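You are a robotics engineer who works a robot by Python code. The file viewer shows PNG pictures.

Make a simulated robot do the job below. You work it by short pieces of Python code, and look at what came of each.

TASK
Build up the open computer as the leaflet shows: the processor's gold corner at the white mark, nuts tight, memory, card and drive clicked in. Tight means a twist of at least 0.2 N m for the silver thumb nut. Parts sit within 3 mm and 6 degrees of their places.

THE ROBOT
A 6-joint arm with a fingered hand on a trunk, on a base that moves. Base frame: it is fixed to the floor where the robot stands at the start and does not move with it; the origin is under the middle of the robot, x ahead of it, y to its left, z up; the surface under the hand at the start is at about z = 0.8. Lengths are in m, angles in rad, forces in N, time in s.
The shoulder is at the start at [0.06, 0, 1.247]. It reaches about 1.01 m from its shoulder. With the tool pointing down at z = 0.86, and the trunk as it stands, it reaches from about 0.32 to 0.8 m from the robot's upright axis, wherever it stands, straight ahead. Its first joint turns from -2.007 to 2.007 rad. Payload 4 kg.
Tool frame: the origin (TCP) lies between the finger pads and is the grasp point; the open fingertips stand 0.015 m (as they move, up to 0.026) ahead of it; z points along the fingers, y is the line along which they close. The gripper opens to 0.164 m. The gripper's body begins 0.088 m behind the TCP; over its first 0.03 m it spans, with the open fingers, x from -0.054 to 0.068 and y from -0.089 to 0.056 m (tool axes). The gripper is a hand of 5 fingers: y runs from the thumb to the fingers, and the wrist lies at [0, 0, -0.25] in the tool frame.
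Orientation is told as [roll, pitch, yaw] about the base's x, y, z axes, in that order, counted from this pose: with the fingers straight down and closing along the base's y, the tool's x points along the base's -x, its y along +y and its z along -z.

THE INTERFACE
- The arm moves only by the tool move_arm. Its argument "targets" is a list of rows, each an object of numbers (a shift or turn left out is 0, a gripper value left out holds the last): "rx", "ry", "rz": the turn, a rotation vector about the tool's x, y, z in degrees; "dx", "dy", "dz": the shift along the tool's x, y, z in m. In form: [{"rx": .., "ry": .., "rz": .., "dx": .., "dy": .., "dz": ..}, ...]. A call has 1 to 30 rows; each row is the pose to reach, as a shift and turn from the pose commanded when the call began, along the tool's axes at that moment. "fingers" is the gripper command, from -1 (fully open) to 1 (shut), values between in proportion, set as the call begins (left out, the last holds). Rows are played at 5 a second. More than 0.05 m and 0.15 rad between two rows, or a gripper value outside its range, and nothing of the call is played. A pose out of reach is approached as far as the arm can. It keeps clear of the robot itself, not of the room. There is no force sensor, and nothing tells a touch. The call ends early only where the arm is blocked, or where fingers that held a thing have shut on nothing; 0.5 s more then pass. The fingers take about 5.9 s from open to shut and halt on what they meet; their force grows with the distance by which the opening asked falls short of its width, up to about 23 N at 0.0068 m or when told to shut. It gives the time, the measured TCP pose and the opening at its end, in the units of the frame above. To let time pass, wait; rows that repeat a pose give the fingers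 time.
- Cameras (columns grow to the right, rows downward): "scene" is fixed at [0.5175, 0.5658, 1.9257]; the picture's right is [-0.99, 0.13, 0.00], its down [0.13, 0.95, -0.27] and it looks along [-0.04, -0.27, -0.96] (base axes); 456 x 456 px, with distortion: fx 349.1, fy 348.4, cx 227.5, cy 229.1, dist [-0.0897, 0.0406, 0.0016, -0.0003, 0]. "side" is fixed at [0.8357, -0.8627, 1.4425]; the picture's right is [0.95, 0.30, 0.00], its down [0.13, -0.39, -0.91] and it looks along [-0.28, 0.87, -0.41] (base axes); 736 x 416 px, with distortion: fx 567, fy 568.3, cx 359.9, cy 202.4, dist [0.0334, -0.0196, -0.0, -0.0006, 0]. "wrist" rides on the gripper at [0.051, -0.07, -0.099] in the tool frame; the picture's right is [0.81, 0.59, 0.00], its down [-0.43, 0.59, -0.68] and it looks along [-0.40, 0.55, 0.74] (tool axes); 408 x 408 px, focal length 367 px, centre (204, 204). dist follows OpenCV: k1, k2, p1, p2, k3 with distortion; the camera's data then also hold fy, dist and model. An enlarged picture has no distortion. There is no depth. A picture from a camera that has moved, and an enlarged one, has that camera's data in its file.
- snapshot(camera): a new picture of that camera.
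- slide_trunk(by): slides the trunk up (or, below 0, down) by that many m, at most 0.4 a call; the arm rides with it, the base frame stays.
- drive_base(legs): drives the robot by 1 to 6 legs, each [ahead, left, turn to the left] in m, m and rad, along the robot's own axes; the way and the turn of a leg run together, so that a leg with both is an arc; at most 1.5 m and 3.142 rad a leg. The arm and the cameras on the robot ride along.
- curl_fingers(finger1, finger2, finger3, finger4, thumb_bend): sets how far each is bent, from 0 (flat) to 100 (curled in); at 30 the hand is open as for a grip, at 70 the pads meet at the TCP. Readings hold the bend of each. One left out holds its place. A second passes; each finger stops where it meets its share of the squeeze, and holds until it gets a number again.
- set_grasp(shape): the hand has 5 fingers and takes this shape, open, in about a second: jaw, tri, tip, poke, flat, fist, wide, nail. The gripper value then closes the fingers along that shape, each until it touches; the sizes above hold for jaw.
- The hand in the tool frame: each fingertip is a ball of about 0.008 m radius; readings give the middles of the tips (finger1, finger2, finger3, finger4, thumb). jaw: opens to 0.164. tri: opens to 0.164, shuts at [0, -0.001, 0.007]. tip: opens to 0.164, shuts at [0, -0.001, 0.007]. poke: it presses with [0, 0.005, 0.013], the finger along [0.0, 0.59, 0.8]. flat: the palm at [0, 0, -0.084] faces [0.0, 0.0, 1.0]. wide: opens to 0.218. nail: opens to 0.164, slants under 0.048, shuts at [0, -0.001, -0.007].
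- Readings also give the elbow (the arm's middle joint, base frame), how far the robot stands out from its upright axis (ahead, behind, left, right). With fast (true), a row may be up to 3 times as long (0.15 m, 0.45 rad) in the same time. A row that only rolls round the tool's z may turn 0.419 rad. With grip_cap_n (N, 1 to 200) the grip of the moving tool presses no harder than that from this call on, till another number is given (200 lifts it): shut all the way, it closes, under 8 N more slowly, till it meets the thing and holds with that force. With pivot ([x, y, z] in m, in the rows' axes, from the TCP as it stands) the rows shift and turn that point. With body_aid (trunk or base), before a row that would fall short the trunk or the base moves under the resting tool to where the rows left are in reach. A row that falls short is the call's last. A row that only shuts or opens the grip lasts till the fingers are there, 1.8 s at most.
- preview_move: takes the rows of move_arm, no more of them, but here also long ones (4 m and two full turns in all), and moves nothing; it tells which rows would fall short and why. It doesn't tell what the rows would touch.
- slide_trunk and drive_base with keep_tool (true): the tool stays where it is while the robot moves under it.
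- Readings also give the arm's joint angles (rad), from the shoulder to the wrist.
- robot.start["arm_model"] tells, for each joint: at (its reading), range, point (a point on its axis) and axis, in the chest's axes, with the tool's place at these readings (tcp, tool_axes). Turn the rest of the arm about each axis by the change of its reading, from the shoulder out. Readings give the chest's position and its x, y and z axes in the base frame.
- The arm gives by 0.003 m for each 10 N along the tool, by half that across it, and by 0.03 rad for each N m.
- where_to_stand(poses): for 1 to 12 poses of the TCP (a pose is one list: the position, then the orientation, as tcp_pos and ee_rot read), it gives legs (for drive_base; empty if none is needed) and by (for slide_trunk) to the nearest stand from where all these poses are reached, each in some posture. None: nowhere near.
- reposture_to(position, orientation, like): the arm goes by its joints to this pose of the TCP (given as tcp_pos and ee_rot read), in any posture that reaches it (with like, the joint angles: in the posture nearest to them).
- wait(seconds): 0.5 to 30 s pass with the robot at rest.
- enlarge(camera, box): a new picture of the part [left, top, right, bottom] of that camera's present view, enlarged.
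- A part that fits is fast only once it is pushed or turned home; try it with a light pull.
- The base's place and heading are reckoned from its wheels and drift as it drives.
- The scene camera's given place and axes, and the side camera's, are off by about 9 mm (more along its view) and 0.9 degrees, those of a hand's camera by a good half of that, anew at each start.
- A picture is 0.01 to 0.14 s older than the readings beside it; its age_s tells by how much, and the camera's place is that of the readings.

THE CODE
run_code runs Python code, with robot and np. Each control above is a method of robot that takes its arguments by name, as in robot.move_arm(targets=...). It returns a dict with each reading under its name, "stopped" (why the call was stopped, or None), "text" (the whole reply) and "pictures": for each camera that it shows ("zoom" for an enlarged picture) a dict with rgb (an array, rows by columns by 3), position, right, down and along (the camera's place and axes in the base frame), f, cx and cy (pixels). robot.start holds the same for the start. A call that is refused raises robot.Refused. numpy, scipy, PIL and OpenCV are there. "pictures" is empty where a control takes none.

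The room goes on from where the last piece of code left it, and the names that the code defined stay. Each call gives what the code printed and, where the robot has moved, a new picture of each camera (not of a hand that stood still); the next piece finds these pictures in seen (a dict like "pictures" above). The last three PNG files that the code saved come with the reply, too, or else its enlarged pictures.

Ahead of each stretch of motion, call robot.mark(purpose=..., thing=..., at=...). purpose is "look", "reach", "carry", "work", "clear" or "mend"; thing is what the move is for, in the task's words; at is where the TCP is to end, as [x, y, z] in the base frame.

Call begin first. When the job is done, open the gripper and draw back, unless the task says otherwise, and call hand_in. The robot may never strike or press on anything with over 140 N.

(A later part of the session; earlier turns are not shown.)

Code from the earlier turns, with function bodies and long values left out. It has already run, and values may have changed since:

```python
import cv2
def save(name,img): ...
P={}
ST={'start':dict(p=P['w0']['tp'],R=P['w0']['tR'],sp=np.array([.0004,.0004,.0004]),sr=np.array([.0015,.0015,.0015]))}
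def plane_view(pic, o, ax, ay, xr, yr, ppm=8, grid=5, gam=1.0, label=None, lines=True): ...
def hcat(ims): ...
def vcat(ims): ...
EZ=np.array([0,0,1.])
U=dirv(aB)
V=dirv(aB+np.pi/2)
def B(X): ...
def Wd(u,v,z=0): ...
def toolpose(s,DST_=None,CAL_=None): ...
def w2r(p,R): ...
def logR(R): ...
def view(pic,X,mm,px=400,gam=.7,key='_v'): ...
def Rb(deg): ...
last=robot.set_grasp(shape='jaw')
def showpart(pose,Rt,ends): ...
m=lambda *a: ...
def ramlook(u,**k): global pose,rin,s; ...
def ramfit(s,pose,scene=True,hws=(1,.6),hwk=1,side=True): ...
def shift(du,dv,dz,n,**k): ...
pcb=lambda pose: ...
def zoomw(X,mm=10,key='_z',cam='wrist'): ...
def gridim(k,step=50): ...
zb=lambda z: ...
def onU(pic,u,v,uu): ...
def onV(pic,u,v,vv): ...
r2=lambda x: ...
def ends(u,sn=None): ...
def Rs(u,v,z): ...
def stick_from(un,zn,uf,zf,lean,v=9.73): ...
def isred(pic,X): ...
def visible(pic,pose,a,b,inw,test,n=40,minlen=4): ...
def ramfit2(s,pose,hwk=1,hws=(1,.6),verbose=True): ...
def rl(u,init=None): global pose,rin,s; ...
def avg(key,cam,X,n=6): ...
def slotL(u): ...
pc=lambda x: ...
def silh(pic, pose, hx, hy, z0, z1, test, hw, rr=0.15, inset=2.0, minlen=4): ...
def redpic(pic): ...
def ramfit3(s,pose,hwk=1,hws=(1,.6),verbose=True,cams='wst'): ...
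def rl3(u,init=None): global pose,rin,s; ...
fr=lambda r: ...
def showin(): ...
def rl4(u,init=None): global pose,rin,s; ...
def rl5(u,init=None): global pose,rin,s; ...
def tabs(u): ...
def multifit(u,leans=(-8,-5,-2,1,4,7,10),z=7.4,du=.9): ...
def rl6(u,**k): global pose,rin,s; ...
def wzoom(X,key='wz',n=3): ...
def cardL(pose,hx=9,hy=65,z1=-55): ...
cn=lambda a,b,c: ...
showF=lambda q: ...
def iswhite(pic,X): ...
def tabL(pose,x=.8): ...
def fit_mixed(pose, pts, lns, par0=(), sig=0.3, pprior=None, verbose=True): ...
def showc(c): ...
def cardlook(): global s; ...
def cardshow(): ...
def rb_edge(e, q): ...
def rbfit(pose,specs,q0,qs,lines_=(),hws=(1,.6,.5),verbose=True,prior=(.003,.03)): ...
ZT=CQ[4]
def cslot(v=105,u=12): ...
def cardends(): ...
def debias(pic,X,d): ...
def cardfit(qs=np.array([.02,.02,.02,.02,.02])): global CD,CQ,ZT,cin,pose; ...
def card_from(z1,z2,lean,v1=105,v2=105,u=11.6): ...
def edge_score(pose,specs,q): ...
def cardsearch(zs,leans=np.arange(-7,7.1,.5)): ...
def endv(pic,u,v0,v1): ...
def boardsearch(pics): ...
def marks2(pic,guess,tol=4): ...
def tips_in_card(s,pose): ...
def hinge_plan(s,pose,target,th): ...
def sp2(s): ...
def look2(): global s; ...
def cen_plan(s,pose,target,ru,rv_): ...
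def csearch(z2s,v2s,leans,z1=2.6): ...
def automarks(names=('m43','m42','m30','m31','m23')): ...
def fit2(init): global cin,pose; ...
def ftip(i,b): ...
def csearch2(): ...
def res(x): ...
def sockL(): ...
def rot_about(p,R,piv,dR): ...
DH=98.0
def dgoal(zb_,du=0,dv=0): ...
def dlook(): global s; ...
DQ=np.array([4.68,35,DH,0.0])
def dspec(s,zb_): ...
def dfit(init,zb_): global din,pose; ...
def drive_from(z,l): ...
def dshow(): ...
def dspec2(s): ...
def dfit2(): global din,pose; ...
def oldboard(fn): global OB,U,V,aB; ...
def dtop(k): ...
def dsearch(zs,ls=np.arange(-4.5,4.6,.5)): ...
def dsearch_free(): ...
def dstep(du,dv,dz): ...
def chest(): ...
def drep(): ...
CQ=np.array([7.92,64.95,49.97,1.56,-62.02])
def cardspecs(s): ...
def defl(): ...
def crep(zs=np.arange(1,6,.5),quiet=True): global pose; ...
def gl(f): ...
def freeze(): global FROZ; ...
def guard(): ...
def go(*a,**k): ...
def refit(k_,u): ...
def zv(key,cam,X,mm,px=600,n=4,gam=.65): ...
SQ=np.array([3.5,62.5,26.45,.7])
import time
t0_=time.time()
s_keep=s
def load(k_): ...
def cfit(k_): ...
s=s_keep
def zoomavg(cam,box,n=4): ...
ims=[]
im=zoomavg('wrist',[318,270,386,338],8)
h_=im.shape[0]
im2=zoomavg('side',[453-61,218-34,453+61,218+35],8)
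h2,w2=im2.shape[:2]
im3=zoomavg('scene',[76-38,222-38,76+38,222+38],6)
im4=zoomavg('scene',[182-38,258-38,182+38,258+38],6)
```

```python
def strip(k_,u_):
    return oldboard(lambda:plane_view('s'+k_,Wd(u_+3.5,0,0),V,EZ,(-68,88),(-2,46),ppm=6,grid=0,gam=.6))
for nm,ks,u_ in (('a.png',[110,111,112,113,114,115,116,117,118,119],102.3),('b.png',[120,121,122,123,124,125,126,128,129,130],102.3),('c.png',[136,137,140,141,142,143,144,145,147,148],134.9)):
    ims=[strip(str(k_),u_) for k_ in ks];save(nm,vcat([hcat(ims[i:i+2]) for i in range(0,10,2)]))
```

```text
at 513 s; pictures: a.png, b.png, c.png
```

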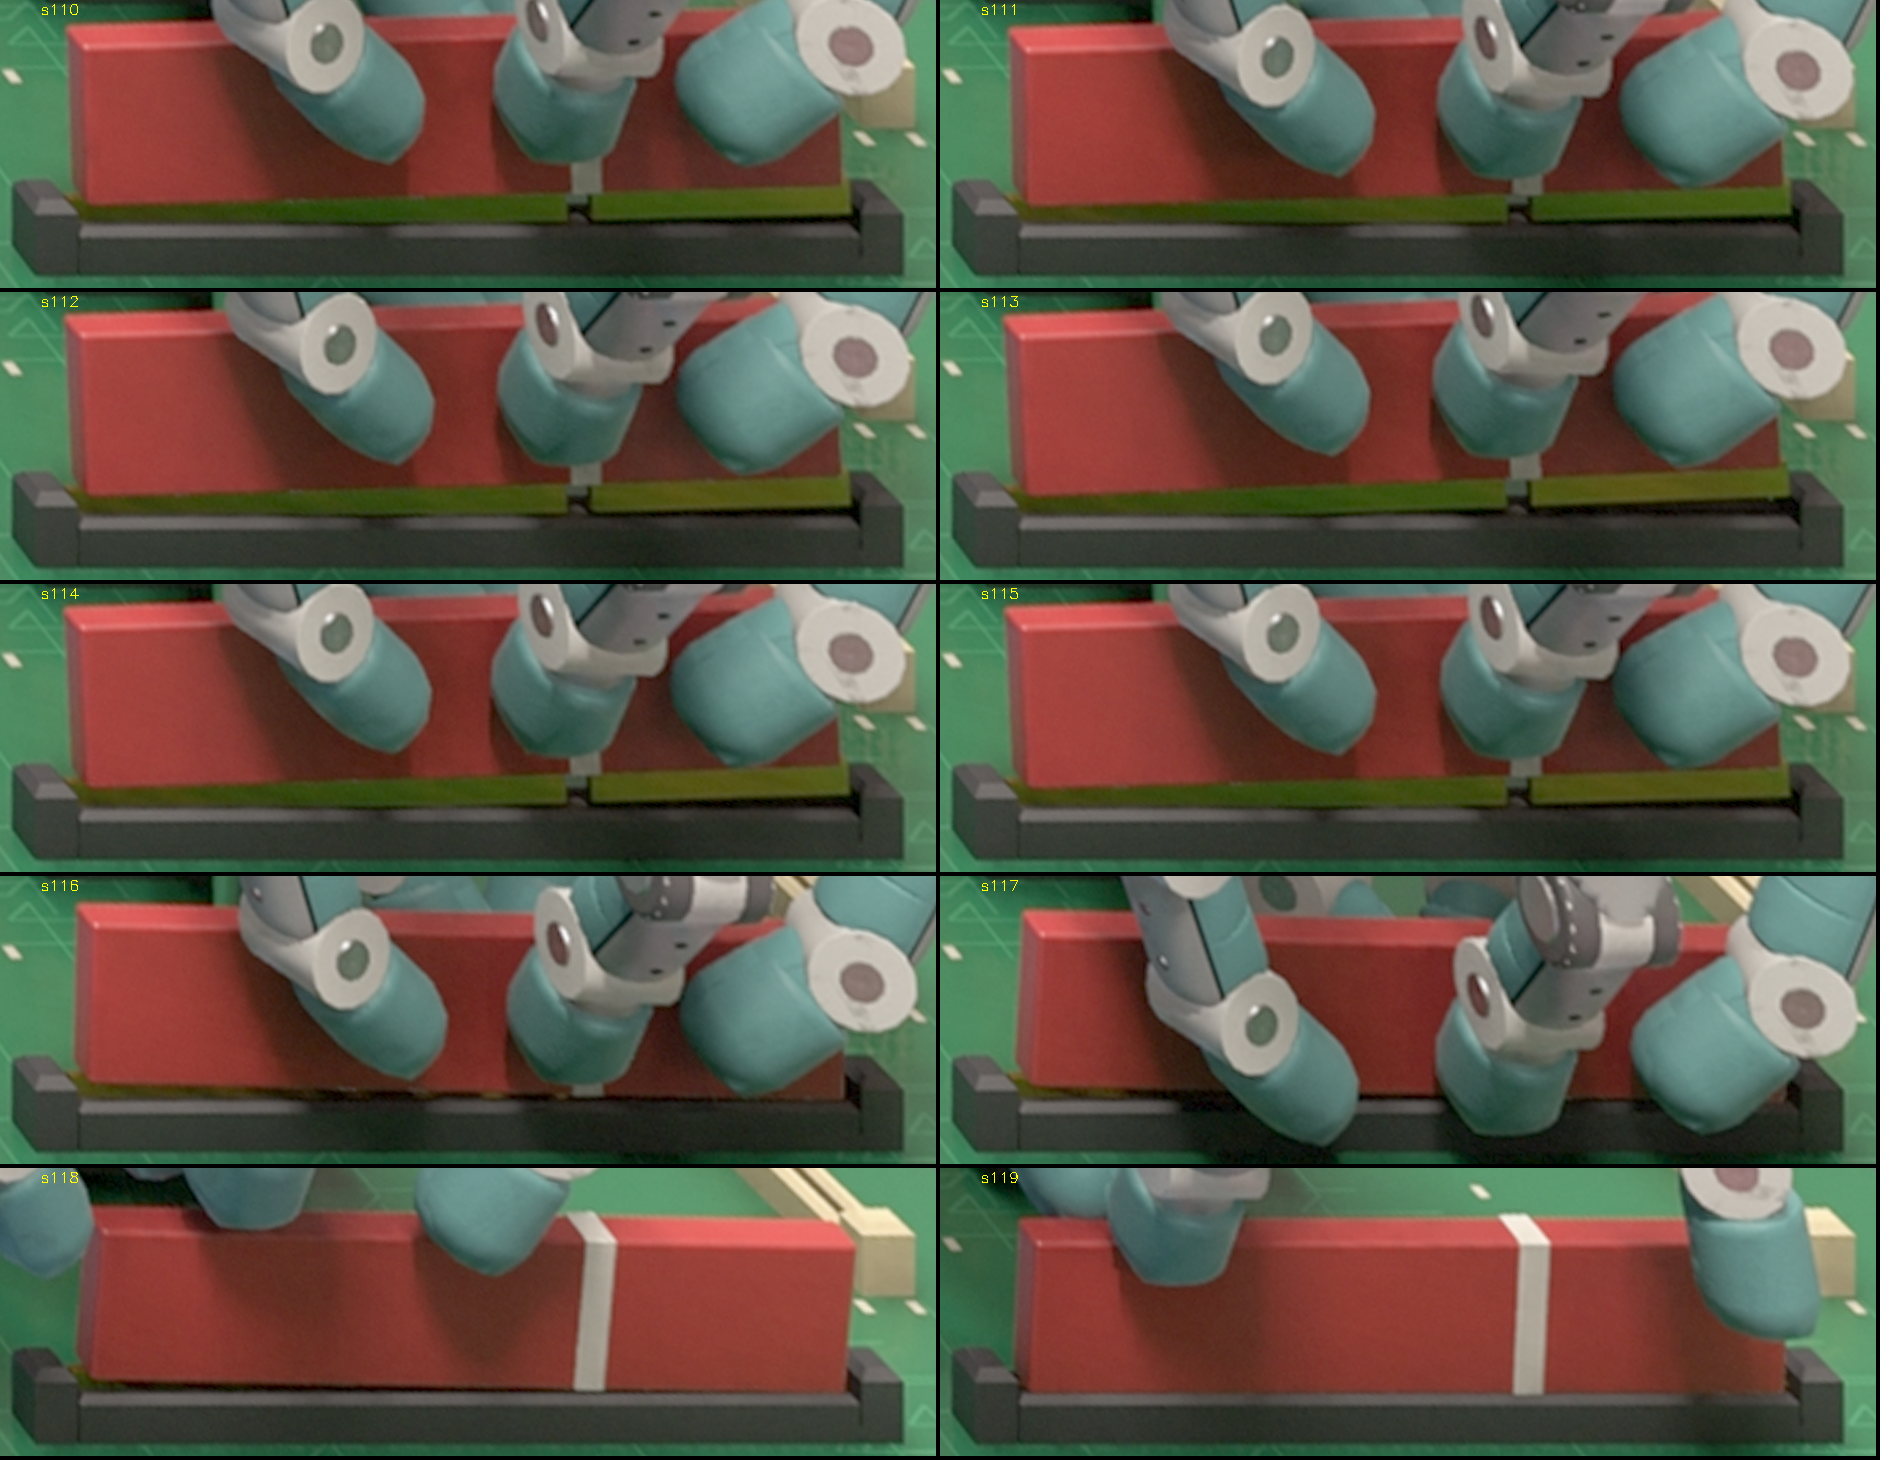

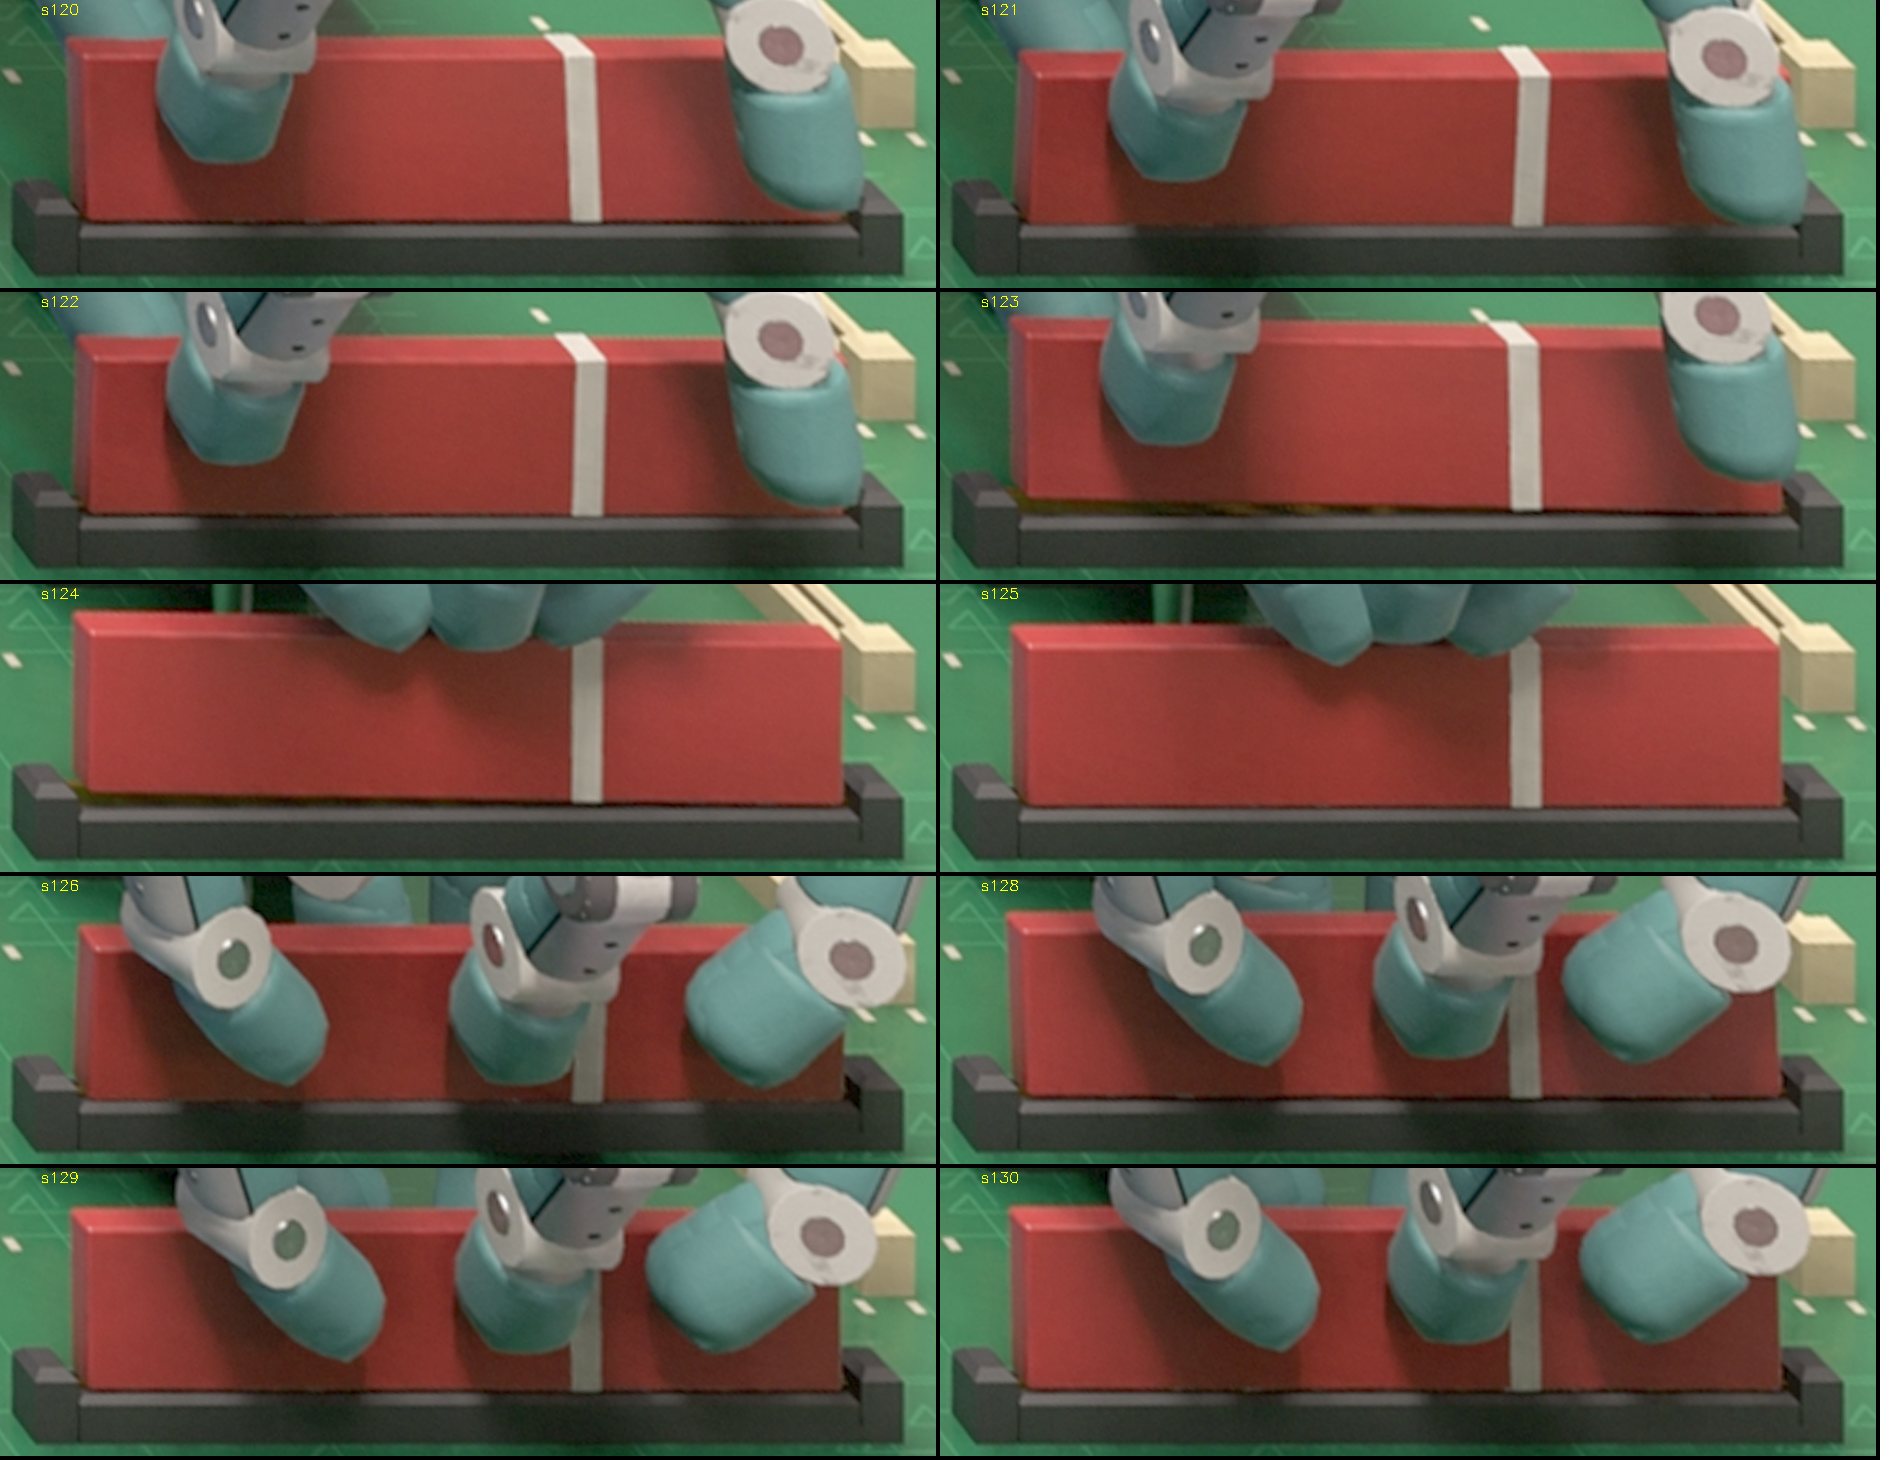

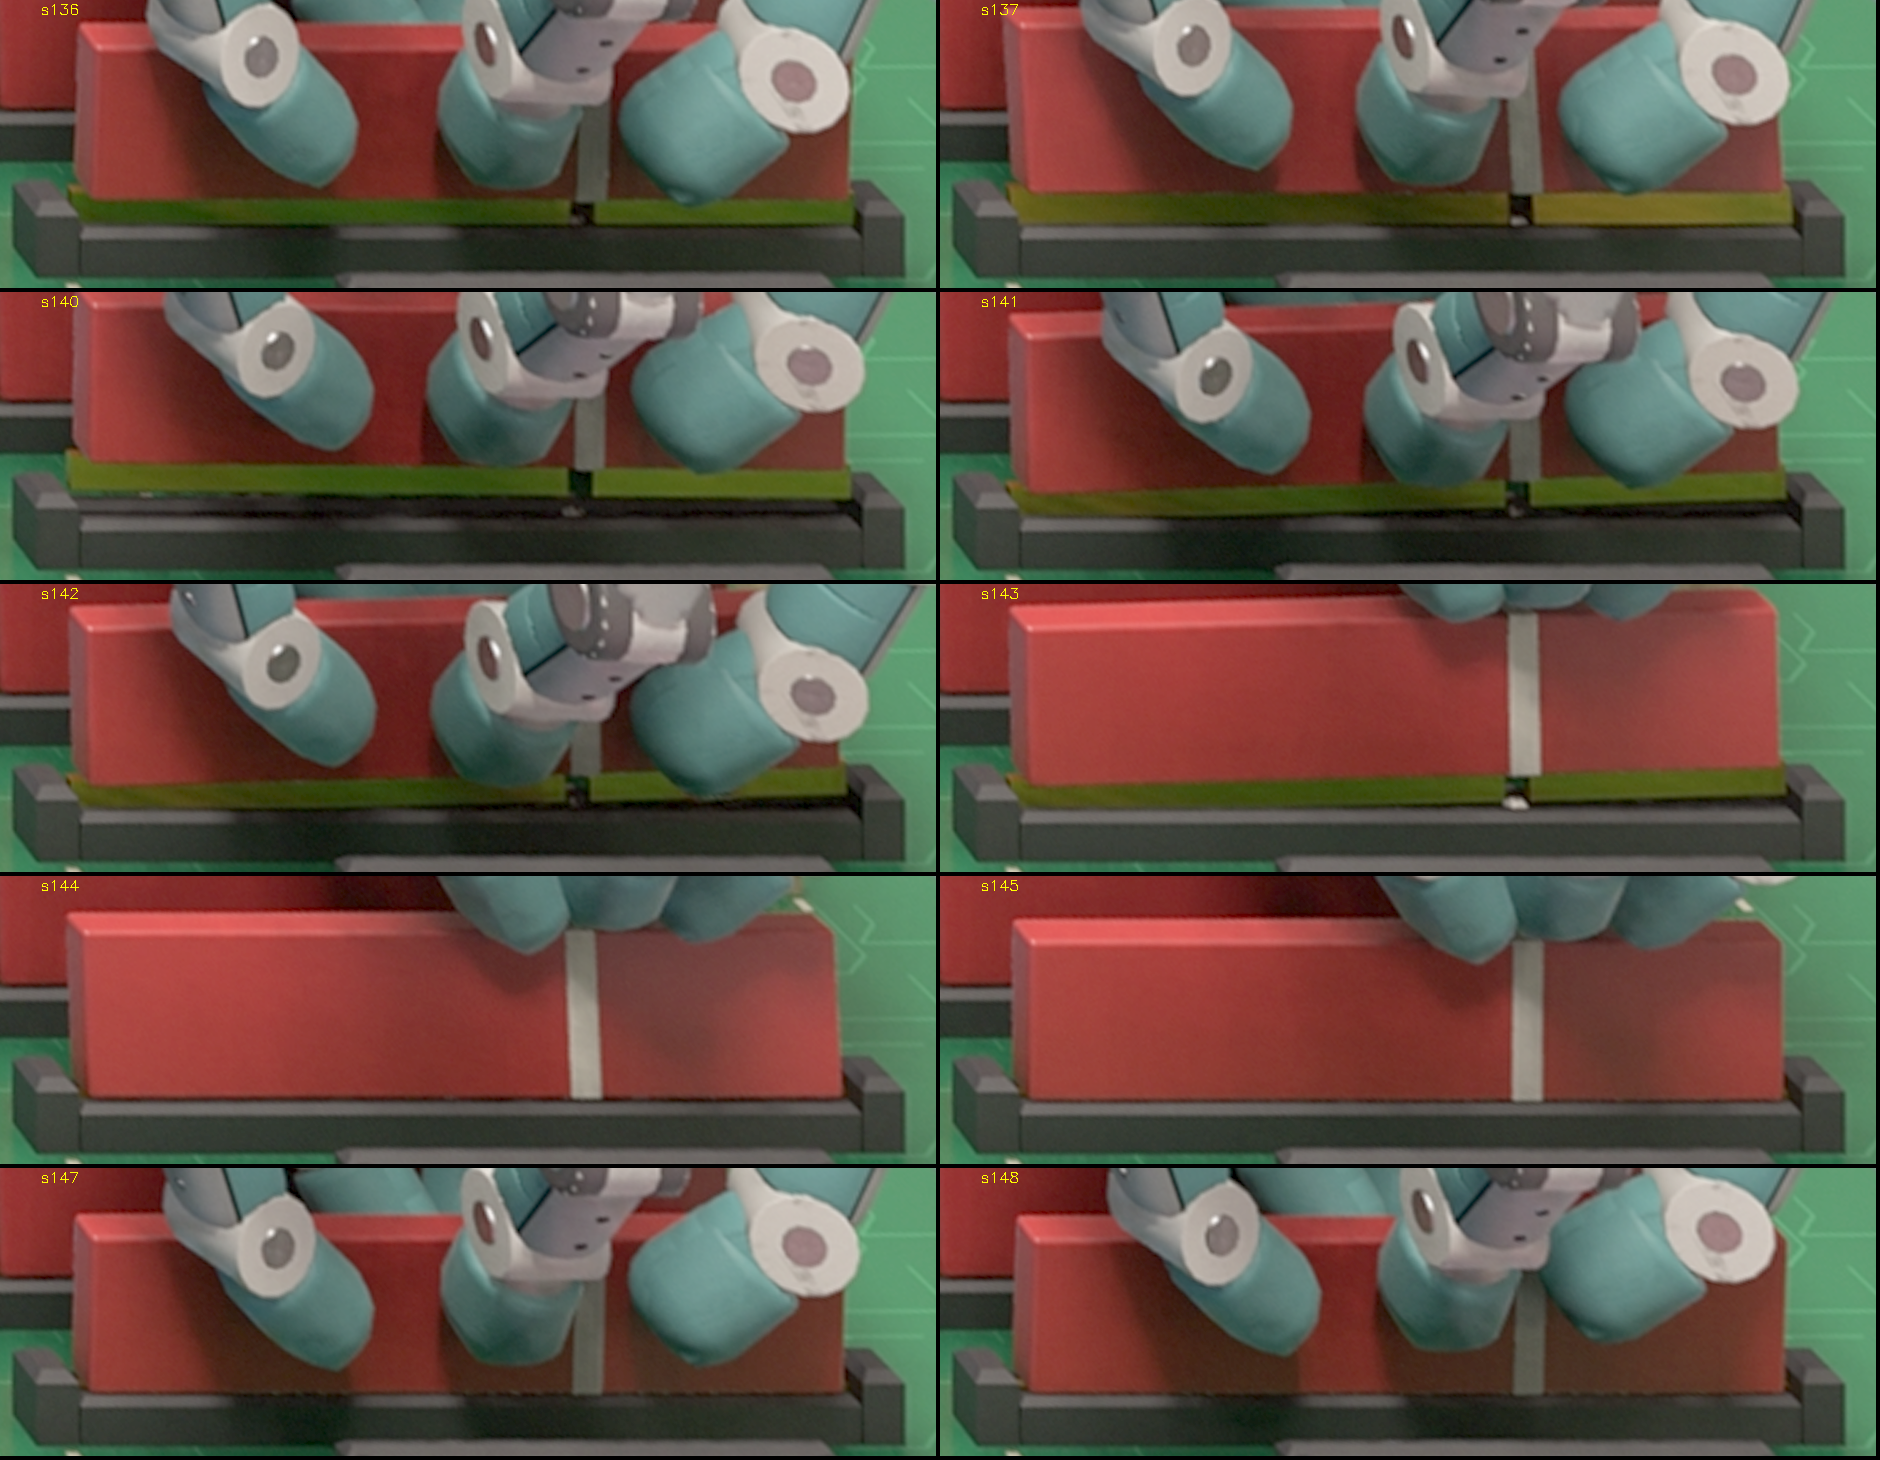

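```python
print({k:v for k,v in last.items() if k not in('pictures','text')})
rows_=[]
for k_ in sorted([k for k in ST if k.isdigit()],key=int):
    r_=ST[k_].get('r')
    if r_ and 'chest axes' in r_: rows_.append((int(k_),np.array(r_['tcp_pos']),np.array(r_['elbow']),np.array(r_['chest axes'][2][:2])*1000))
free=[124,131,143,146,149,163,172,176,177,184,203,204,206,207,208,216,217,118]
A_=np.array([np.r_[1,t[:2]] for k,t,e,c in rows_ if k in free]);Y_=np.array([c for k,t,e,c in rows_ if k in free])
M_=np.zeros((2*len(A_),3));M_[::2,0]=1;M_[1::2,1]=1;M_[::2,2]=A_[:,1];M_[1::2,2]=A_[:,2]
xc=np.linalg.lstsq(M_,Y_.ravel(),rcond=None)[0];print(xc,np.std(M_@xc-Y_.ravel()))
XC=np.linalg.lstsq(A_,Y_,rcond=None)[0];print(XC,np.std(A_@XC-Y_))
for k,t,e,c in rows_:
    if k>=118:
        d=c-np.r_[1,t[:2]]@XC;rr=np.linalg.norm(t[:2]);dr=t[:2]/rr
        print(k,'F' if k in free else ' ',np.round(t,3),'r %.3f'%rr,'along %.2f -> %.1f N'%(d@dr,d@dr/.118/rr),'across %.2f'%(d@[dr[1],-dr[0]]))
```

```text
{'stopped': None, 'clock': 513.1, 'tcp_pos': [0.275, 0.3297, 0.9905], 'ee_rot': [-0.001, 0.003, -1.51], 'grip_width': 0.164, 'shape': 'jaw', 'bend': [30.0, 30.0, 29.0, 29.0, 30.0], 'fingertips': [[0.0858, -0.028, 0.0074], [0.0535, 0.0728, 0.0075], [-0.0531, 0.0727, 0.0077], [-0.0861, -0.0279, 0.007], [0.0006, -0.0902, 0.0072]], 'joint angles': [0.082, 0.239, 0.0, 2.419, 0.009, 0.48, 0.602], 'elbow': [0.1016, 0.187, 1.5802], "joints allow a turn about the tool's z of": [2.443, -3.491], 'trunk travel left (down, up)': [-0.775, 0.215], 'robot x, y, heading': [-0.038, 0.0704, 0.755], 'stands out': [0.505, 0.348, 0.308, 0.308], 'chest position': [-0.0392, 0.0744, 1.2473], 'chest axes': [[0.73, 0.6834, -0.0009], [-0.6834, 0.73, -0.0008], [0.0001, 0.0012, 1.0]]}
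[-0.696   0.025   3.8505] 0.09705589161295756
[[-0.2572 -0.5249]
 [ 3.1236  0.8207]
 [-0.5324  4.6561]] 0.08903403412168541
118 F [0.341 0.23  0.874] r 0.411 along 0.05 -> 1.1 N across -0.05
119   [0.339 0.23  0.863] r 0.410 along -0.16 -> -3.4 N across -0.08
120   [0.336 0.231 0.855] r 0.408 along 0.07 -> 1.4 N across -0.04
121   [0.336 0.23  0.854] r 0.408 along 0.26 -> 5.5 N across -0.15
122   [0.336 0.231 0.855] r 0.408 along 0.43 -> 8.9 N across -0.04
123   [0.335 0.232 0.858] r 0.407 along 0.23 -> 4.9 N across 0.08
124 F [0.366 0.263 0.869] r 0.450 along 0.10 -> 1.9 N across -0.05
125   [0.364 0.258 0.87 ] r 0.447 along -1.52 -> -28.9 N across -0.00
126   [0.368 0.264 0.85 ] r 0.453 along 0.18 -> 3.3 N across 0.01
127   [0.366 0.264 0.853] r 0.451 along 0.10 -> 1.9 N across -0.04
128   [0.366 0.264 0.852] r 0.452 along 0.10 -> 1.8 N across -0.04
129   [0.369 0.267 0.852] r 0.455 along 0.22 -> 4.2 N across -0.06
130   [0.367 0.264 0.853] r 0.453 along 0.59 -> 11.1 N across -0.05
131 F [0.549 0.136 0.865] r 0.566 along 0.02 -> 0.4 N across -0.03
132   [0.547 0.139 0.846] r 0.565 along -0.14 -> -2.1 N across -0.17
133   [0.392 0.242 0.866] r 0.460 along 0.09 -> 1.7 N across -0.03
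134   [0.392 0.243 0.864] r 0.461 along 0.18 -> 3.2 N across 0.02
135   [0.39  0.243 0.859] r 0.460 along 0.20 -> 3.7 N across -0.20
136   [0.391 0.243 0.853] r 0.460 along -0.02 -> -0.4 N across -0.22
137   [0.388 0.241 0.851] r 0.457 along -0.65 -> -12.0 N across -0.15
138   [0.392 0.239 0.852] r 0.459 along -0.26 -> -4.8 N across -0.03
139   [0.393 0.24  0.854] r 0.461 along 0.16 -> 2.9 N across 0.23
140   [0.392 0.238 0.856] r 0.458 along -0.00 -> -0.1 N across 0.12
141   [0.392 0.238 0.854] r 0.459 along -0.59 -> -10.9 N across 0.12
142   [0.392 0.24  0.851] r 0.460 along -0.73 -> -13.4 N across 0.16
143 F [0.402 0.255 0.878] r 0.476 along 0.03 -> 0.6 N across 0.01
144   [0.403 0.257 0.873] r 0.478 along -1.86 -> -32.9 N across 0.00
145   [0.405 0.257 0.87 ] r 0.480 along -1.81 -> -32.0 N across -0.08
146 F [0.39  0.24  0.873] r 0.458 along 0.10 -> 1.9 N across -0.04
147   [0.391 0.24  0.852] r 0.459 along -0.10 -> -1.9 N across -0.28
148   [0.391 0.241 0.854] r 0.459 along 0.37 -> 6.9 N across -0.10
149 F [0.592 0.102 0.899] r 0.601 along -0.13 -> -1.8 N across -0.09
150   [0.588 0.108 0.871] r 0.598 along -0.19 -> -2.7 N across -0.18
151   [0.577 0.114 0.887] r 0.588 along 0.12 -> 1.7 N across 0.00
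152   [0.363 0.393 0.893] r 0.535 along 0.16 -> 2.6 N across 0.03
153   [0.362 0.393 0.89 ] r 0.534 along 0.16 -> 2.6 N across 0.03
154   [0.362 0.393 0.886] r 0.535 along 0.09 -> 1.5 N across -0.04
155   [0.362 0.393 0.879] r 0.534 along -0.05 -> -0.8 N across 0.10
156   [0.363 0.394 0.88 ] r 0.536 along 0.01 -> 0.2 N across 0.17
157   [0.361 0.392 0.879] r 0.533 along -0.47 -> -7.5 N across 0.22
158   [0.358 0.392 0.874] r 0.531 along -0.27 -> -4.2 N across 0.44
159   [0.358 0.392 0.874] r 0.531 along -0.27 -> -4.2 N across 0.44
160   [0.357 0.391 0.874] r 0.530 along -0.89 -> -14.3 N across 0.34
161   [0.357 0.388 0.875] r 0.527 along 0.46 -> 7.5 N across 0.32
162   [0.356 0.389 0.876] r 0.528 along 0.74 -> 11.9 N across 0.48
163 F [0.355 0.388 0.875] r 0.526 along 0.06 -> 0.9 N across 0.02
164   [0.349 0.381 0.892] r 0.517 along 2.62 -> 43.0 N across 0.40
165   [0.354 0.39  0.893] r 0.527 along -0.29 -> -4.7 N across -0.20
166   [0.358 0.388 0.892] r 0.528 along -0.86 -> -13.8 N across -0.37
167   [0.359 0.388 0.893] r 0.528 along -0.17 -> -2.7 N across 0.08
168   [0.364 0.389 0.892] r 0.533 along -0.68 -> -10.8 N across -0.01
169   [0.365 0.389 0.89 ] r 0.534 along 0.23 -> 3.7 N across 0.23
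170   [0.366 0.389 0.888] r 0.534 along -0.06 -> -0.9 N across 0.36
171   [0.366 0.387 0.922] r 0.533 along 0.37 -> 5.9 N across 0.50
172 F [0.347 0.386 0.906] r 0.519 along -0.06 -> -0.9 N across 0.02
173   [0.35  0.388 0.877] r 0.522 along 0.07 -> 1.2 N across 0.03
174   [0.347 0.387 0.87 ] r 0.520 along -0.56 -> -9.1 N across 0.07
175   [0.349 0.388 0.87 ] r 0.522 along 0.01 -> 0.1 N across -0.04
176 F [0.348 0.386 0.868] r 0.520 along 0.08 -> 1.3 N across 0.03
177 F [0.635 0.07  0.922] r 0.639 along -0.09 -> -1.2 N across 0.01
178   [0.636 0.064 0.899] r 0.639 along -0.00 -> -0.0 N across 0.09
179   [0.643 0.059 0.932] r 0.645 along 0.06 -> 0.9 N across 0.18
180   [0.427 0.208 0.941] r 0.475 along -0.01 -> -0.2 N across 0.10
181   [0.428 0.206 0.925] r 0.475 along -0.01 -> -0.2 N across 0.09
182   [0.427 0.21  0.913] r 0.475 along -0.15 -> -2.6 N across 0.15
183   [0.427 0.21  0.908] r 0.476 along -0.51 -> -9.1 N across -0.25
184 F [0.428 0.212 0.942] r 0.478 along -0.07 -> -1.2 N across -0.02
185   [0.428 0.211 0.938] r 0.477 along -2.03 -> -36.1 N across -0.10
186   [0.427 0.211 0.915] r 0.477 along -0.38 -> -6.7 N across -0.29
187   [0.43  0.207 0.916] r 0.477 along -0.16 -> -2.8 N across -0.08
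188   [0.426 0.21  0.919] r 0.475 along 0.08 -> 1.4 N across -0.07
189   [0.427 0.21  0.939] r 0.476 along 0.03 -> 0.5 N across 0.02
190   [0.428 0.208 0.936] r 0.476 along -0.01 -> -0.2 N across 0.10
191   [0.428 0.208 0.918] r 0.476 along 0.08 -> 1.3 N across 0.14
192   [0.428 0.21  0.915] r 0.477 along 0.07 -> 1.3 N across 0.15
193   [0.429 0.21  0.914] r 0.478 along -0.02 -> -0.4 N across 0.11
194   [0.428 0.21  0.914] r 0.476 along -0.37 -> -6.6 N across 0.38
195   [0.428 0.21  0.913] r 0.476 along -0.33 -> -5.8 N across 0.29
196   [0.428 0.208 0.912] r 0.476 along -0.55 -> -9.8 N across 0.29
197   [0.428 0.208 0.912] r 0.476 along -0.06 -> -1.0 N across 0.19
198   [0.428 0.208 0.912] r 0.476 along -0.33 -> -5.8 N across 0.28
199   [0.428 0.208 0.913] r 0.476 along -0.19 -> -3.4 N across 0.24
200   [0.428 0.208 0.913] r 0.476 along -0.28 -> -5.0 N across 0.19
201   [0.429 0.209 0.912] r 0.477 along -0.02 -> -0.3 N across 0.10
202   [0.429 0.21  0.913] r 0.477 along -0.02 -> -0.3 N across 0.33
203 F [0.427 0.209 0.912] r 0.476 along 0.08 -> 1.3 N across 0.15
204 F [0.427 0.209 0.912] r 0.476 along 0.08 -> 1.3 N across 0.15
205   [0.43  0.209 0.911] r 0.478 along 0.21 -> 3.7 N across 0.55
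206 F [0.428 0.21  0.912] r 0.477 along 0.07 -> 1.3 N across 0.15
207 F [0.348 0.388 0.908] r 0.521 along -0.06 -> -1.0 N across 0.03
208 F [0.349 0.389 0.874] r 0.522 along 0.00 -> 0.1 N across -0.04
209   [0.349 0.389 0.874] r 0.523 along 0.00 -> 0.0 N across -0.04
210   [0.349 0.389 0.874] r 0.523 along 0.00 -> 0.0 N across -0.04
212   [0.347 0.384 0.876] r 0.518 along 0.37 -> 6.1 N across 0.04
213   [0.348 0.385 0.878] r 0.519 along 0.45 -> 7.4 N across -0.17
214   [0.348 0.388 0.877] r 0.521 along 0.30 -> 4.9 N across -0.17
215   [0.349 0.388 0.88 ] r 0.521 along 0.43 -> 7.0 N across -0.02
216 F [0.349 0.387 0.881] r 0.521 along 0.01 -> 0.1 N across -0.04
217 F [0.275 0.33  0.99 ] r 0.429 along -0.24 -> -4.7 N across -0.23
at 513 s; pictures: none, as the robot has not moved
```

```python
def sspecs(k_,q):
    out=[]
    for c,hw in (('w',6),('s',3),('t',2.5)):
        pic=c+k_
        if pic not in P: continue
        for pc,a,b,*_ in silh(pic,q,3.5,62.5,0,-26.45,isred,hw,inset=2.5):
            a,b=a*1000,b*1000;ax=int(np.argmax(abs(b-a)))
            e=tuple((float(a[i]),float(b[i])) if i==ax else (int(np.sign(a[i])) if i<2 else (1 if a[i]>-10 else -1)) for i in range(3))
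            out.append((pic,e,hw))
    return out
def sfit(k_,u_):
    q0=stick_from(u_,2.5,u_,2.5,0);sp=sspecs(k_,q0)
    if not sp: return print(k_,'none')
    if 's'+k_ in P: debias('s'+k_,Wd(118,10,10),EZ*.0005-V*.0001)
    if 't'+k_ in P: debias('t'+k_,Wd(118,10,10),(-.2*U+.2*V)*.001)
    c=[(edge_score(stick_from(u_,2.5,u_,2.5,l),sp,SQ),l) for l in np.arange(-7,7.1,.25)];b=max(c)
    q,_=rbfit(stick_from(u_,2.5,u_,2.5,b[1]),sp,SQ,np.full(4,.01),verbose=False,prior=(.001,.01))
    en=[B(q[0]+q[1]@np.array(e)*.001) for e in [(0,-65,-32.5),(0,65,-32.5)]]
    print(k_,u_,len(sp),'score %.1f grid lean %.2f fit lean %.2f'%(b[0],b[1],np.degrees(np.arcsin(q[1][:,2]@U))),'top',np.round(B(q[0]),2),np.round(en[0],2),np.round(en[1],2))
for k_ in (119,120,121,122,125,126,127,128,129,130,133,134,135,136,140,143,144,145,146,147,148): oldboard(lambda:sfit(str(k_),102.3))
for k_ in (144,145,146,147,148): oldboard(lambda:sfit(str(k_),134.9))
save('a.png',oldboard(lambda:hcat([P[view('w%d'%k_,Wd(134.9,-53,20),22,600,gam=.6,key='_a')]['rgb'].copy() for k_ in (145,146,148)])))
```

```text
119 102.3 18 score 6.5 grid lean 4.00 fit lean 4.48 top [104.42   9.76  34.37] [101.76 -55.25   2.  ] [102.    74.75   1.94]
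120 102.3 17 score 7.5 grid lean -2.25 fit lean -5.61 top [99.9   9.55 34.71] [102.67 -55.33   2.1 ] [103.48  74.66   2.64]
121 102.3 18 score 6.9 grid lean 4.00 fit lean 4.47 top [104.36   9.75  34.34] [101.73 -55.29   2.04] [101.91  74.71   1.85]
122 102.3 17 score 7.4 grid lean 1.50 fit lean 1.88 top [103.15   9.81  34.73] [102.01 -55.34   2.56] [102.15  74.66   1.94]
125 102.3 16 score 8.2 grid lean -1.00 fit lean -1.21 top [101.33   9.65  34.64] [101.68 -55.27   1.99] [102.35  74.73   2.31]
126 102.3 15 score 6.4 grid lean 3.50 fit lean 3.97 top [103.79  10.17  34.34] [101.03 -54.47   1.24] [102.05  75.52   2.61]
127 102.3 15 score 7.2 grid lean -4.50 fit lean -5.86 top [99.24  9.62 34.54] [101.97 -55.23   1.86] [103.15  74.76   2.57]
128 102.3 14 score 7.0 grid lean -4.50 fit lean -5.78 top [99.19  9.79 34.51] [101.84 -55.     1.71] [103.08  74.99   2.64]
129 102.3 16 score 6.9 grid lean -1.25 fit lean -2.06 top [101.     9.8   34.64] [101.81 -55.12   1.99] [102.53  74.88   2.34]
130 102.3 16 score 7.1 grid lean -2.25 fit lean -3.09 top [100.48   9.77  34.66] [101.87 -55.16   2.07] [102.6   74.83   2.35]
133 102.3 17 score 6.4 grid lean -2.25 fit lean -2.53 top [100.71  10.01  34.95] [101.84 -54.76   2.02] [102.46  75.24   2.95]
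134 102.3 16 score 6.8 grid lean -2.25 fit lean -2.58 top [100.64  10.03  34.88] [101.74 -54.74   1.93] [102.48  75.26   2.9 ]
135 102.3 16 score 6.9 grid lean -2.25 fit lean -3.40 top [100.64  10.05  34.76] [102.42 -54.77   1.95] [102.72  75.23   2.69]
136 102.3 17 score 6.8 grid lean -2.25 fit lean -2.82 top [100.49  10.03  34.82] [101.66 -54.7    1.81] [102.52  75.3    2.91]
140 102.3 20 score 7.5 grid lean -2.75 fit lean -3.27 top [100.6    9.95  35.08] [102.41 -54.95   2.43] [102.49  75.05   2.84]
143 102.3 19 score 7.0 grid lean -2.25 fit lean -3.83 top [100.6    9.92  35.1 ] [102.87 -54.87   2.25] [102.68  75.13   3.09]
144 102.3 15 score 6.2 grid lean -2.50 fit lean -3.86 top [100.83   9.68  35.01] [103.44 -55.53   3.04] [102.59  74.46   2.12]
145 102.3 16 score 6.8 grid lean -2.50 fit lean -3.74 top [100.89   9.7   34.9 ] [103.55 -55.64   3.2 ] [102.48  74.35   1.74]
146 102.3 6 score 7.5 grid lean -3.00 fit lean -4.07 top [101.36  11.16  36.16] [105.27 -54.59   5.45] [102.07  75.32   2.04]
147 102.3 16 score 6.8 grid lean -3.00 fit lean -3.15 top [100.31  10.07  34.81] [101.7  -54.72   1.92] [102.48  75.27   2.79]
148 102.3 14 score 7.0 grid lean -3.00 fit lean -3.12 top [100.34  10.04  34.79] [101.73 -54.76   1.93] [102.49  75.23   2.75]
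144 134.9 16 score 6.6 grid lean -3.75 fit lean -4.81 top [132.25   9.73  34.56] [134.4  -55.1    1.79] [135.54  74.89   2.55]
145 134.9 15 score 7.0 grid lean 0.75 fit lean 0.05 top [134.79   9.8   34.64] [134.52 -55.11   1.98] [135.    74.89   2.31]
146 134.9 3 score 8.6 grid lean -1.00 fit lean -1.30 top [134.37   9.5   35.36] [135.11 -55.54   2.94] [135.09  74.46   2.8 ]
147 134.9 15 score 6.7 grid lean 2.25 fit lean 1.28 top [135.42   9.64  34.3 ] [134.22 -55.09   1.28] [135.17  74.91   2.34]
148 134.9 14 score 6.8 grid lean 3.25 fit lean 1.93 top [136.05   9.59  34.39] [134.63 -55.17   1.45] [135.29  74.83   2.38]
at 513 s; pictures: a.png
```

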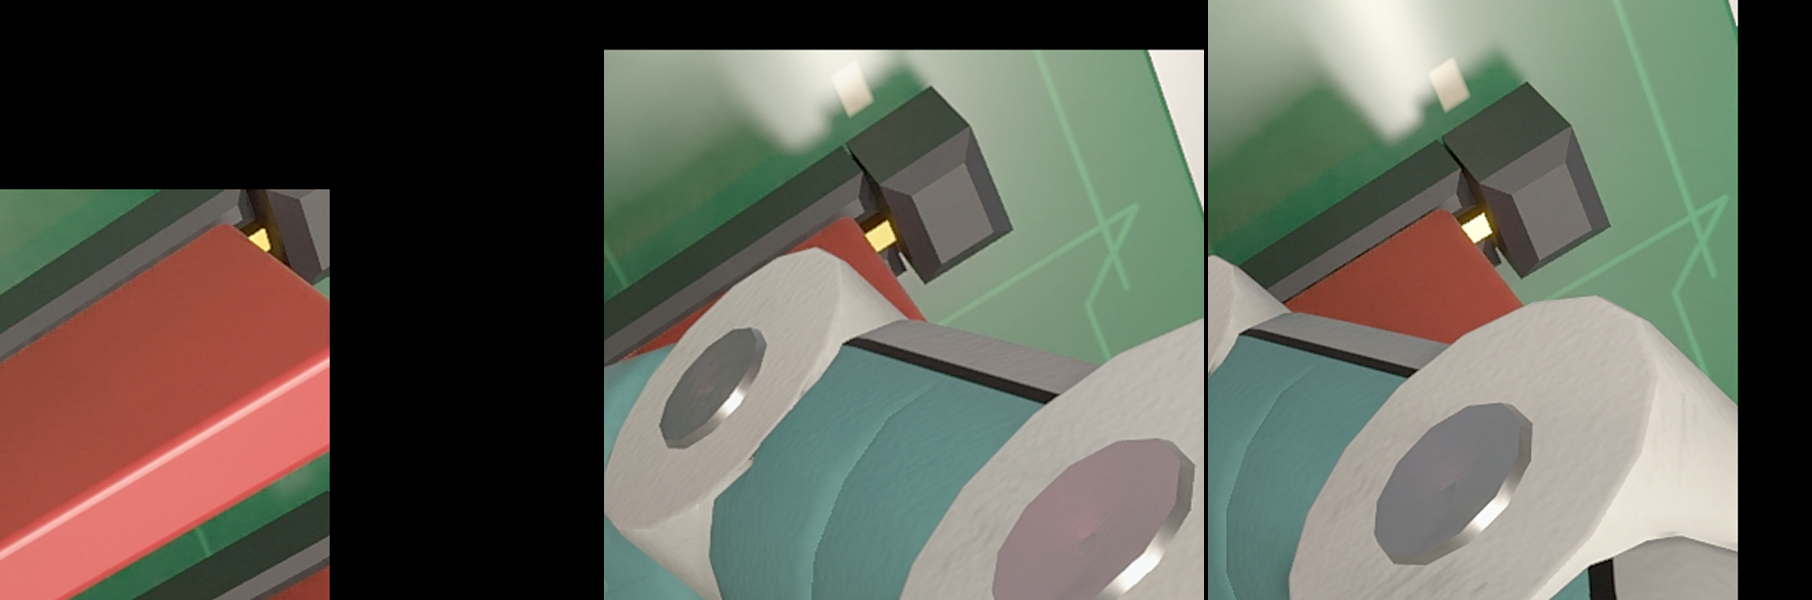

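```python
from scipy.ndimage import gaussian_filter1d as gf
def topU(pic,u_):
    out=[]
    for v0,v1 in((-48,-20),(40,68)):
        im=plane_view(pic,Wd(u_,0,34.8),U,V,(-12,12),(v0,v1+8),ppm=10,grid=0,label=' ').astype(float)[80:]
        pr=np.median(im[...,0]-im[...,1],0);R_=np.median(im[...,0],0)
        if pr.max()<50: out.append(np.nan);continue
        d=np.gradient(gf(R_,2));c=int(np.argmax(gf(pr,15)));lo=max(c-55,0);a=lo+np.argmax(d[lo:c]);b=c+np.argmin(d[c:c+55]);out.append((a+b+1)/20-12 if 55<b-a<80 else np.nan)
    im=plane_view(pic,Wd(u_,0,13.0),U,V,(-8,8),(78.2,88),ppm=10,grid=0,label=' ').astype(float)[-20:].mean((0,2));d=np.gradient(gf(im,2))
    a=35+np.argmax(d[35:75]);b=85+np.argmin(d[85:125])
    return out+[(a+b+1)/20-8]
for k_ in list(range(133,217)):
    pic='t%d'%k_
    if pic not in P: continue
    fn=lambda:topU(pic,102.3)+topU(pic,134.9)
    r_=oldboard(fn) if k_<=163 else fn()
    if np.isfinite(r_[:2]+r_[3:5]).any(): print(k_,ST[str(k_)]['r']['clock'] if str(k_) in ST else '', 's1',np.round(np.array(r_[:2])-r_[2],2),'s2',np.round(np.array(r_[3:5])-r_[5],2),'post',np.round([r_[2],r_[5]],2))
r_=topU('tA',102.3)+topU('tA',134.9);print('now',np.round(np.array(r_[:2])-r_[2],2),np.round(np.array(r_[3:5])-r_[5],2),np.round([r_[2],r_[5]],2))
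save('a.png',plane_view('tA',Wd(118,0,13),U,V,(-30,30),(55,90),ppm=16,grid=5))
```

```text
133 331.1 s1 [  nan -0.75] s2 [nan nan] post [-0.2  0.2]
134 332.3 s1 [nan nan] s2 [nan 1.4] post [-0.2  0.2]
137 338.9 s1 [nan nan] s2 [ nan -2.5] post [-0.4  0. ]
138 340.8 s1 [  nan -1.05] s2 [nan 0.9] post [-0.35  0.05]
139 342.4 s1 [nan -1.] s2 [nan nan] post [-0.4  0. ]
140 343.4 s1 [nan -1.] s2 [nan 1.5] post [-0.2  0.2]
141 345.7 s1 [  nan -1.05] s2 [nan 0.5] post [-0.35  0.  ]
142 347.3 s1 [nan -1.] s2 [nan nan] post [-0.4  0. ]
143 354.2 s1 [nan -1.] s2 [nan nan] post [-0.2  0.2]
145 359.0 s1 [  nan -1.05] s2 [nan nan] post [-0.2  0.2]
147 366.5 s1 [nan nan] s2 [nan  1.] post [-0.2  0.2]
148 368.3 s1 [  nan -1.05] s2 [nan nan] post [-0.2  0.2]
152 386.0 s1 [ nan -1.6] s2 [ nan -1.1] post [-0.3   0.15]
153 387.4 s1 [ nan -1.6] s2 [ nan -1.1] post [-0.3   0.15]
154 388.9 s1 [ nan -1.6] s2 [ nan -1.1] post [-0.3   0.15]
155 391.1 s1 [ nan -1.6] s2 [ nan -1.1] post [-0.3   0.15]
156 392.4 s1 [ nan -1.6] s2 [ nan -1.1] post [-0.3   0.15]
157 394.9 s1 [ nan -1.6] s2 [ nan -1.1] post [-0.3   0.15]
158 396.8 s1 [  nan -1.55] s2 [ nan -1.1] post [-0.35  0.15]
159 396.8 s1 [  nan -1.55] s2 [ nan -1.1] post [-0.35  0.15]
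160 397.9 s1 [ nan -1.6] s2 [ nan -1.1] post [-0.3   0.15]
161 399.4 s1 [  nan -1.55] s2 [ nan -1.1] post [-0.35  0.15]
162 400.2 s1 [  nan -1.55] s2 [ nan -1.1] post [-0.35  0.15]
163 402.1 s1 [  nan -1.55] s2 [ nan -1.1] post [-0.35  0.15]
164 410.2 s1 [ nan -2.5] s2 [nan nan] post [0.6 1.2]
167 415.1 s1 [ nan -0.3] s2 [nan nan] post [-1.65  0.75]
168 418.1 s1 [  nan -1.85] s2 [nan nan] post [-0.1  -0.55]
169 419.4 s1 [ nan -1.7] s2 [nan nan] post [-0.25  1.2 ]
170 420.5 s1 [  nan -0.15] s2 [nan nan] post [-1.8   0.05]
171 422.8 s1 [  nan -2.65] s2 [nan nan] post [ 0.7 -0.8]
172 426.6 s1 [  nan -1.55] s2 [  nan -1.05] post [-0.35  0.1 ]
173 429.6 s1 [  nan -1.55] s2 [  nan -1.05] post [-0.35  0.1 ]
174 431.6 s1 [  nan -1.55] s2 [  nan -1.05] post [-0.35  0.1 ]
175 432.8 s1 [  nan -1.55] s2 [  nan -1.05] post [-0.35  0.1 ]
176 434.5 s1 [  nan -1.55] s2 [  nan -1.05] post [-0.35  0.1 ]
180 449.6 s1 [-1.6 -1.5] s2 [-1. -1.] post [-0.15  0.25]
181 452.0 s1 [-1.6 -1.5] s2 [-1.   -0.95] post [-0.15  0.25]
182 454.2 s1 [-1.6  -1.55] s2 [-0.9 -0.9] post [-0.15  0.2 ]
183 455.9 s1 [-1.6  -1.55] s2 [-0.9 -0.9] post [-0.15  0.2 ]
184 462.3 s1 [-1.6  -1.55] s2 [-0.9 -0.8] post [-0.15  0.2 ]
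185 465.1 s1 [-1.65 -1.55] s2 [-0.9  -0.85] post [-0.15  0.2 ]
186 473.5 s1 [-1.6  -1.55] s2 [-0.95 -0.8 ] post [-0.15  0.2 ]
187 475.2 s1 [-1.6  -1.55] s2 [-0.95 -0.8 ] post [-0.15  0.2 ]
188 476.7 s1 [-1.65 -1.55] s2 [-0.95 -0.75] post [-0.15  0.2 ]
189 479.2 s1 [-1.65 -1.55] s2 [-1.   -0.95] post [-0.15  0.25]
190 480.4 s1 [-1.65 -1.6 ] s2 [-0.95 -1.  ] post [-0.15  0.25]
191 482.9 s1 [-1.65 -1.55] s2 [-0.95 -1.  ] post [-0.15  0.25]
192 483.8 s1 [-1.65 -1.6 ] s2 [-0.95 -1.  ] post [-0.15  0.25]
193 484.5 s1 [-1.65 -1.6 ] s2 [-0.95 -1.  ] post [-0.15  0.25]
194 485.6 s1 [-1.65 -1.6 ] s2 [-0.95 -1.  ] post [-0.15  0.25]
195 486.2 s1 [-1.65 -1.6 ] s2 [-0.95 -1.  ] post [-0.15  0.25]
196 486.9 s1 [-1.7 -1.6] s2 [-0.95 -1.  ] post [-0.15  0.25]
197 487.9 s1 [-1.75 -1.65] s2 [-0.95 -1.  ] post [-0.1   0.25]
198 488.4 s1 [-1.75 -1.65] s2 [-0.95 -1.  ] post [-0.1   0.25]
199 488.9 s1 [-1.7  -1.65] s2 [-0.95 -1.  ] post [-0.1   0.25]
200 489.4 s1 [-1.75 -1.65] s2 [-0.95 -1.  ] post [-0.1   0.25]
201 490.0 s1 [-1.7 -1.6] s2 [-0.95 -1.  ] post [-0.15  0.25]
202 490.4 s1 [-1.75 -1.65] s2 [-0.95 -1.  ] post [-0.1   0.25]
203 492.6 s1 [-1.7 -1.6] s2 [-0.9 -0.9] post [-0.15  0.2 ]
204 493.2 s1 [-1.7 -1.6] s2 [-0.9 -0.9] post [-0.15  0.2 ]
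205 494.4 s1 [-1.7 -1.6] s2 [-0.95 -1.  ] post [-0.15  0.25]
206 495.7 s1 [-1.7 -1.6] s2 [-0.9 -0.9] post [-0.15  0.2 ]
207 500.5 s1 [ nan -1.6] s2 [  nan -1.05] post [-0.35  0.1 ]
208 502.4 s1 [ nan -1.6] s2 [  nan -1.05] post [-0.35  0.1 ]
209 503.6 s1 [ nan -1.6] s2 [  nan -1.05] post [-0.35  0.1 ]
210 503.6 s1 [ nan -1.6] s2 [  nan -1.05] post [-0.35  0.1 ]
211  s1 [ nan -1.6] s2 [  nan -1.05] post [-0.35  0.1 ]
212 505.0 s1 [ nan -1.6] s2 [  nan -1.05] post [-0.35  0.1 ]
213 505.8 s1 [ nan -1.6] s2 [  nan -1.05] post [-0.35  0.1 ]
214 506.9 s1 [ nan -1.6] s2 [  nan -1.05] post [-0.35  0.1 ]
215 507.8 s1 [ nan -1.6] s2 [  nan -1.05] post [-0.35  0.1 ]
216 509.0 s1 [ nan -1.6] s2 [  nan -1.05] post [-0.35  0.1 ]
now [-1.75 -1.7 ] [-1.  -1.1] [-0.15  0.25]
at 513 s; pictures: a.png
```

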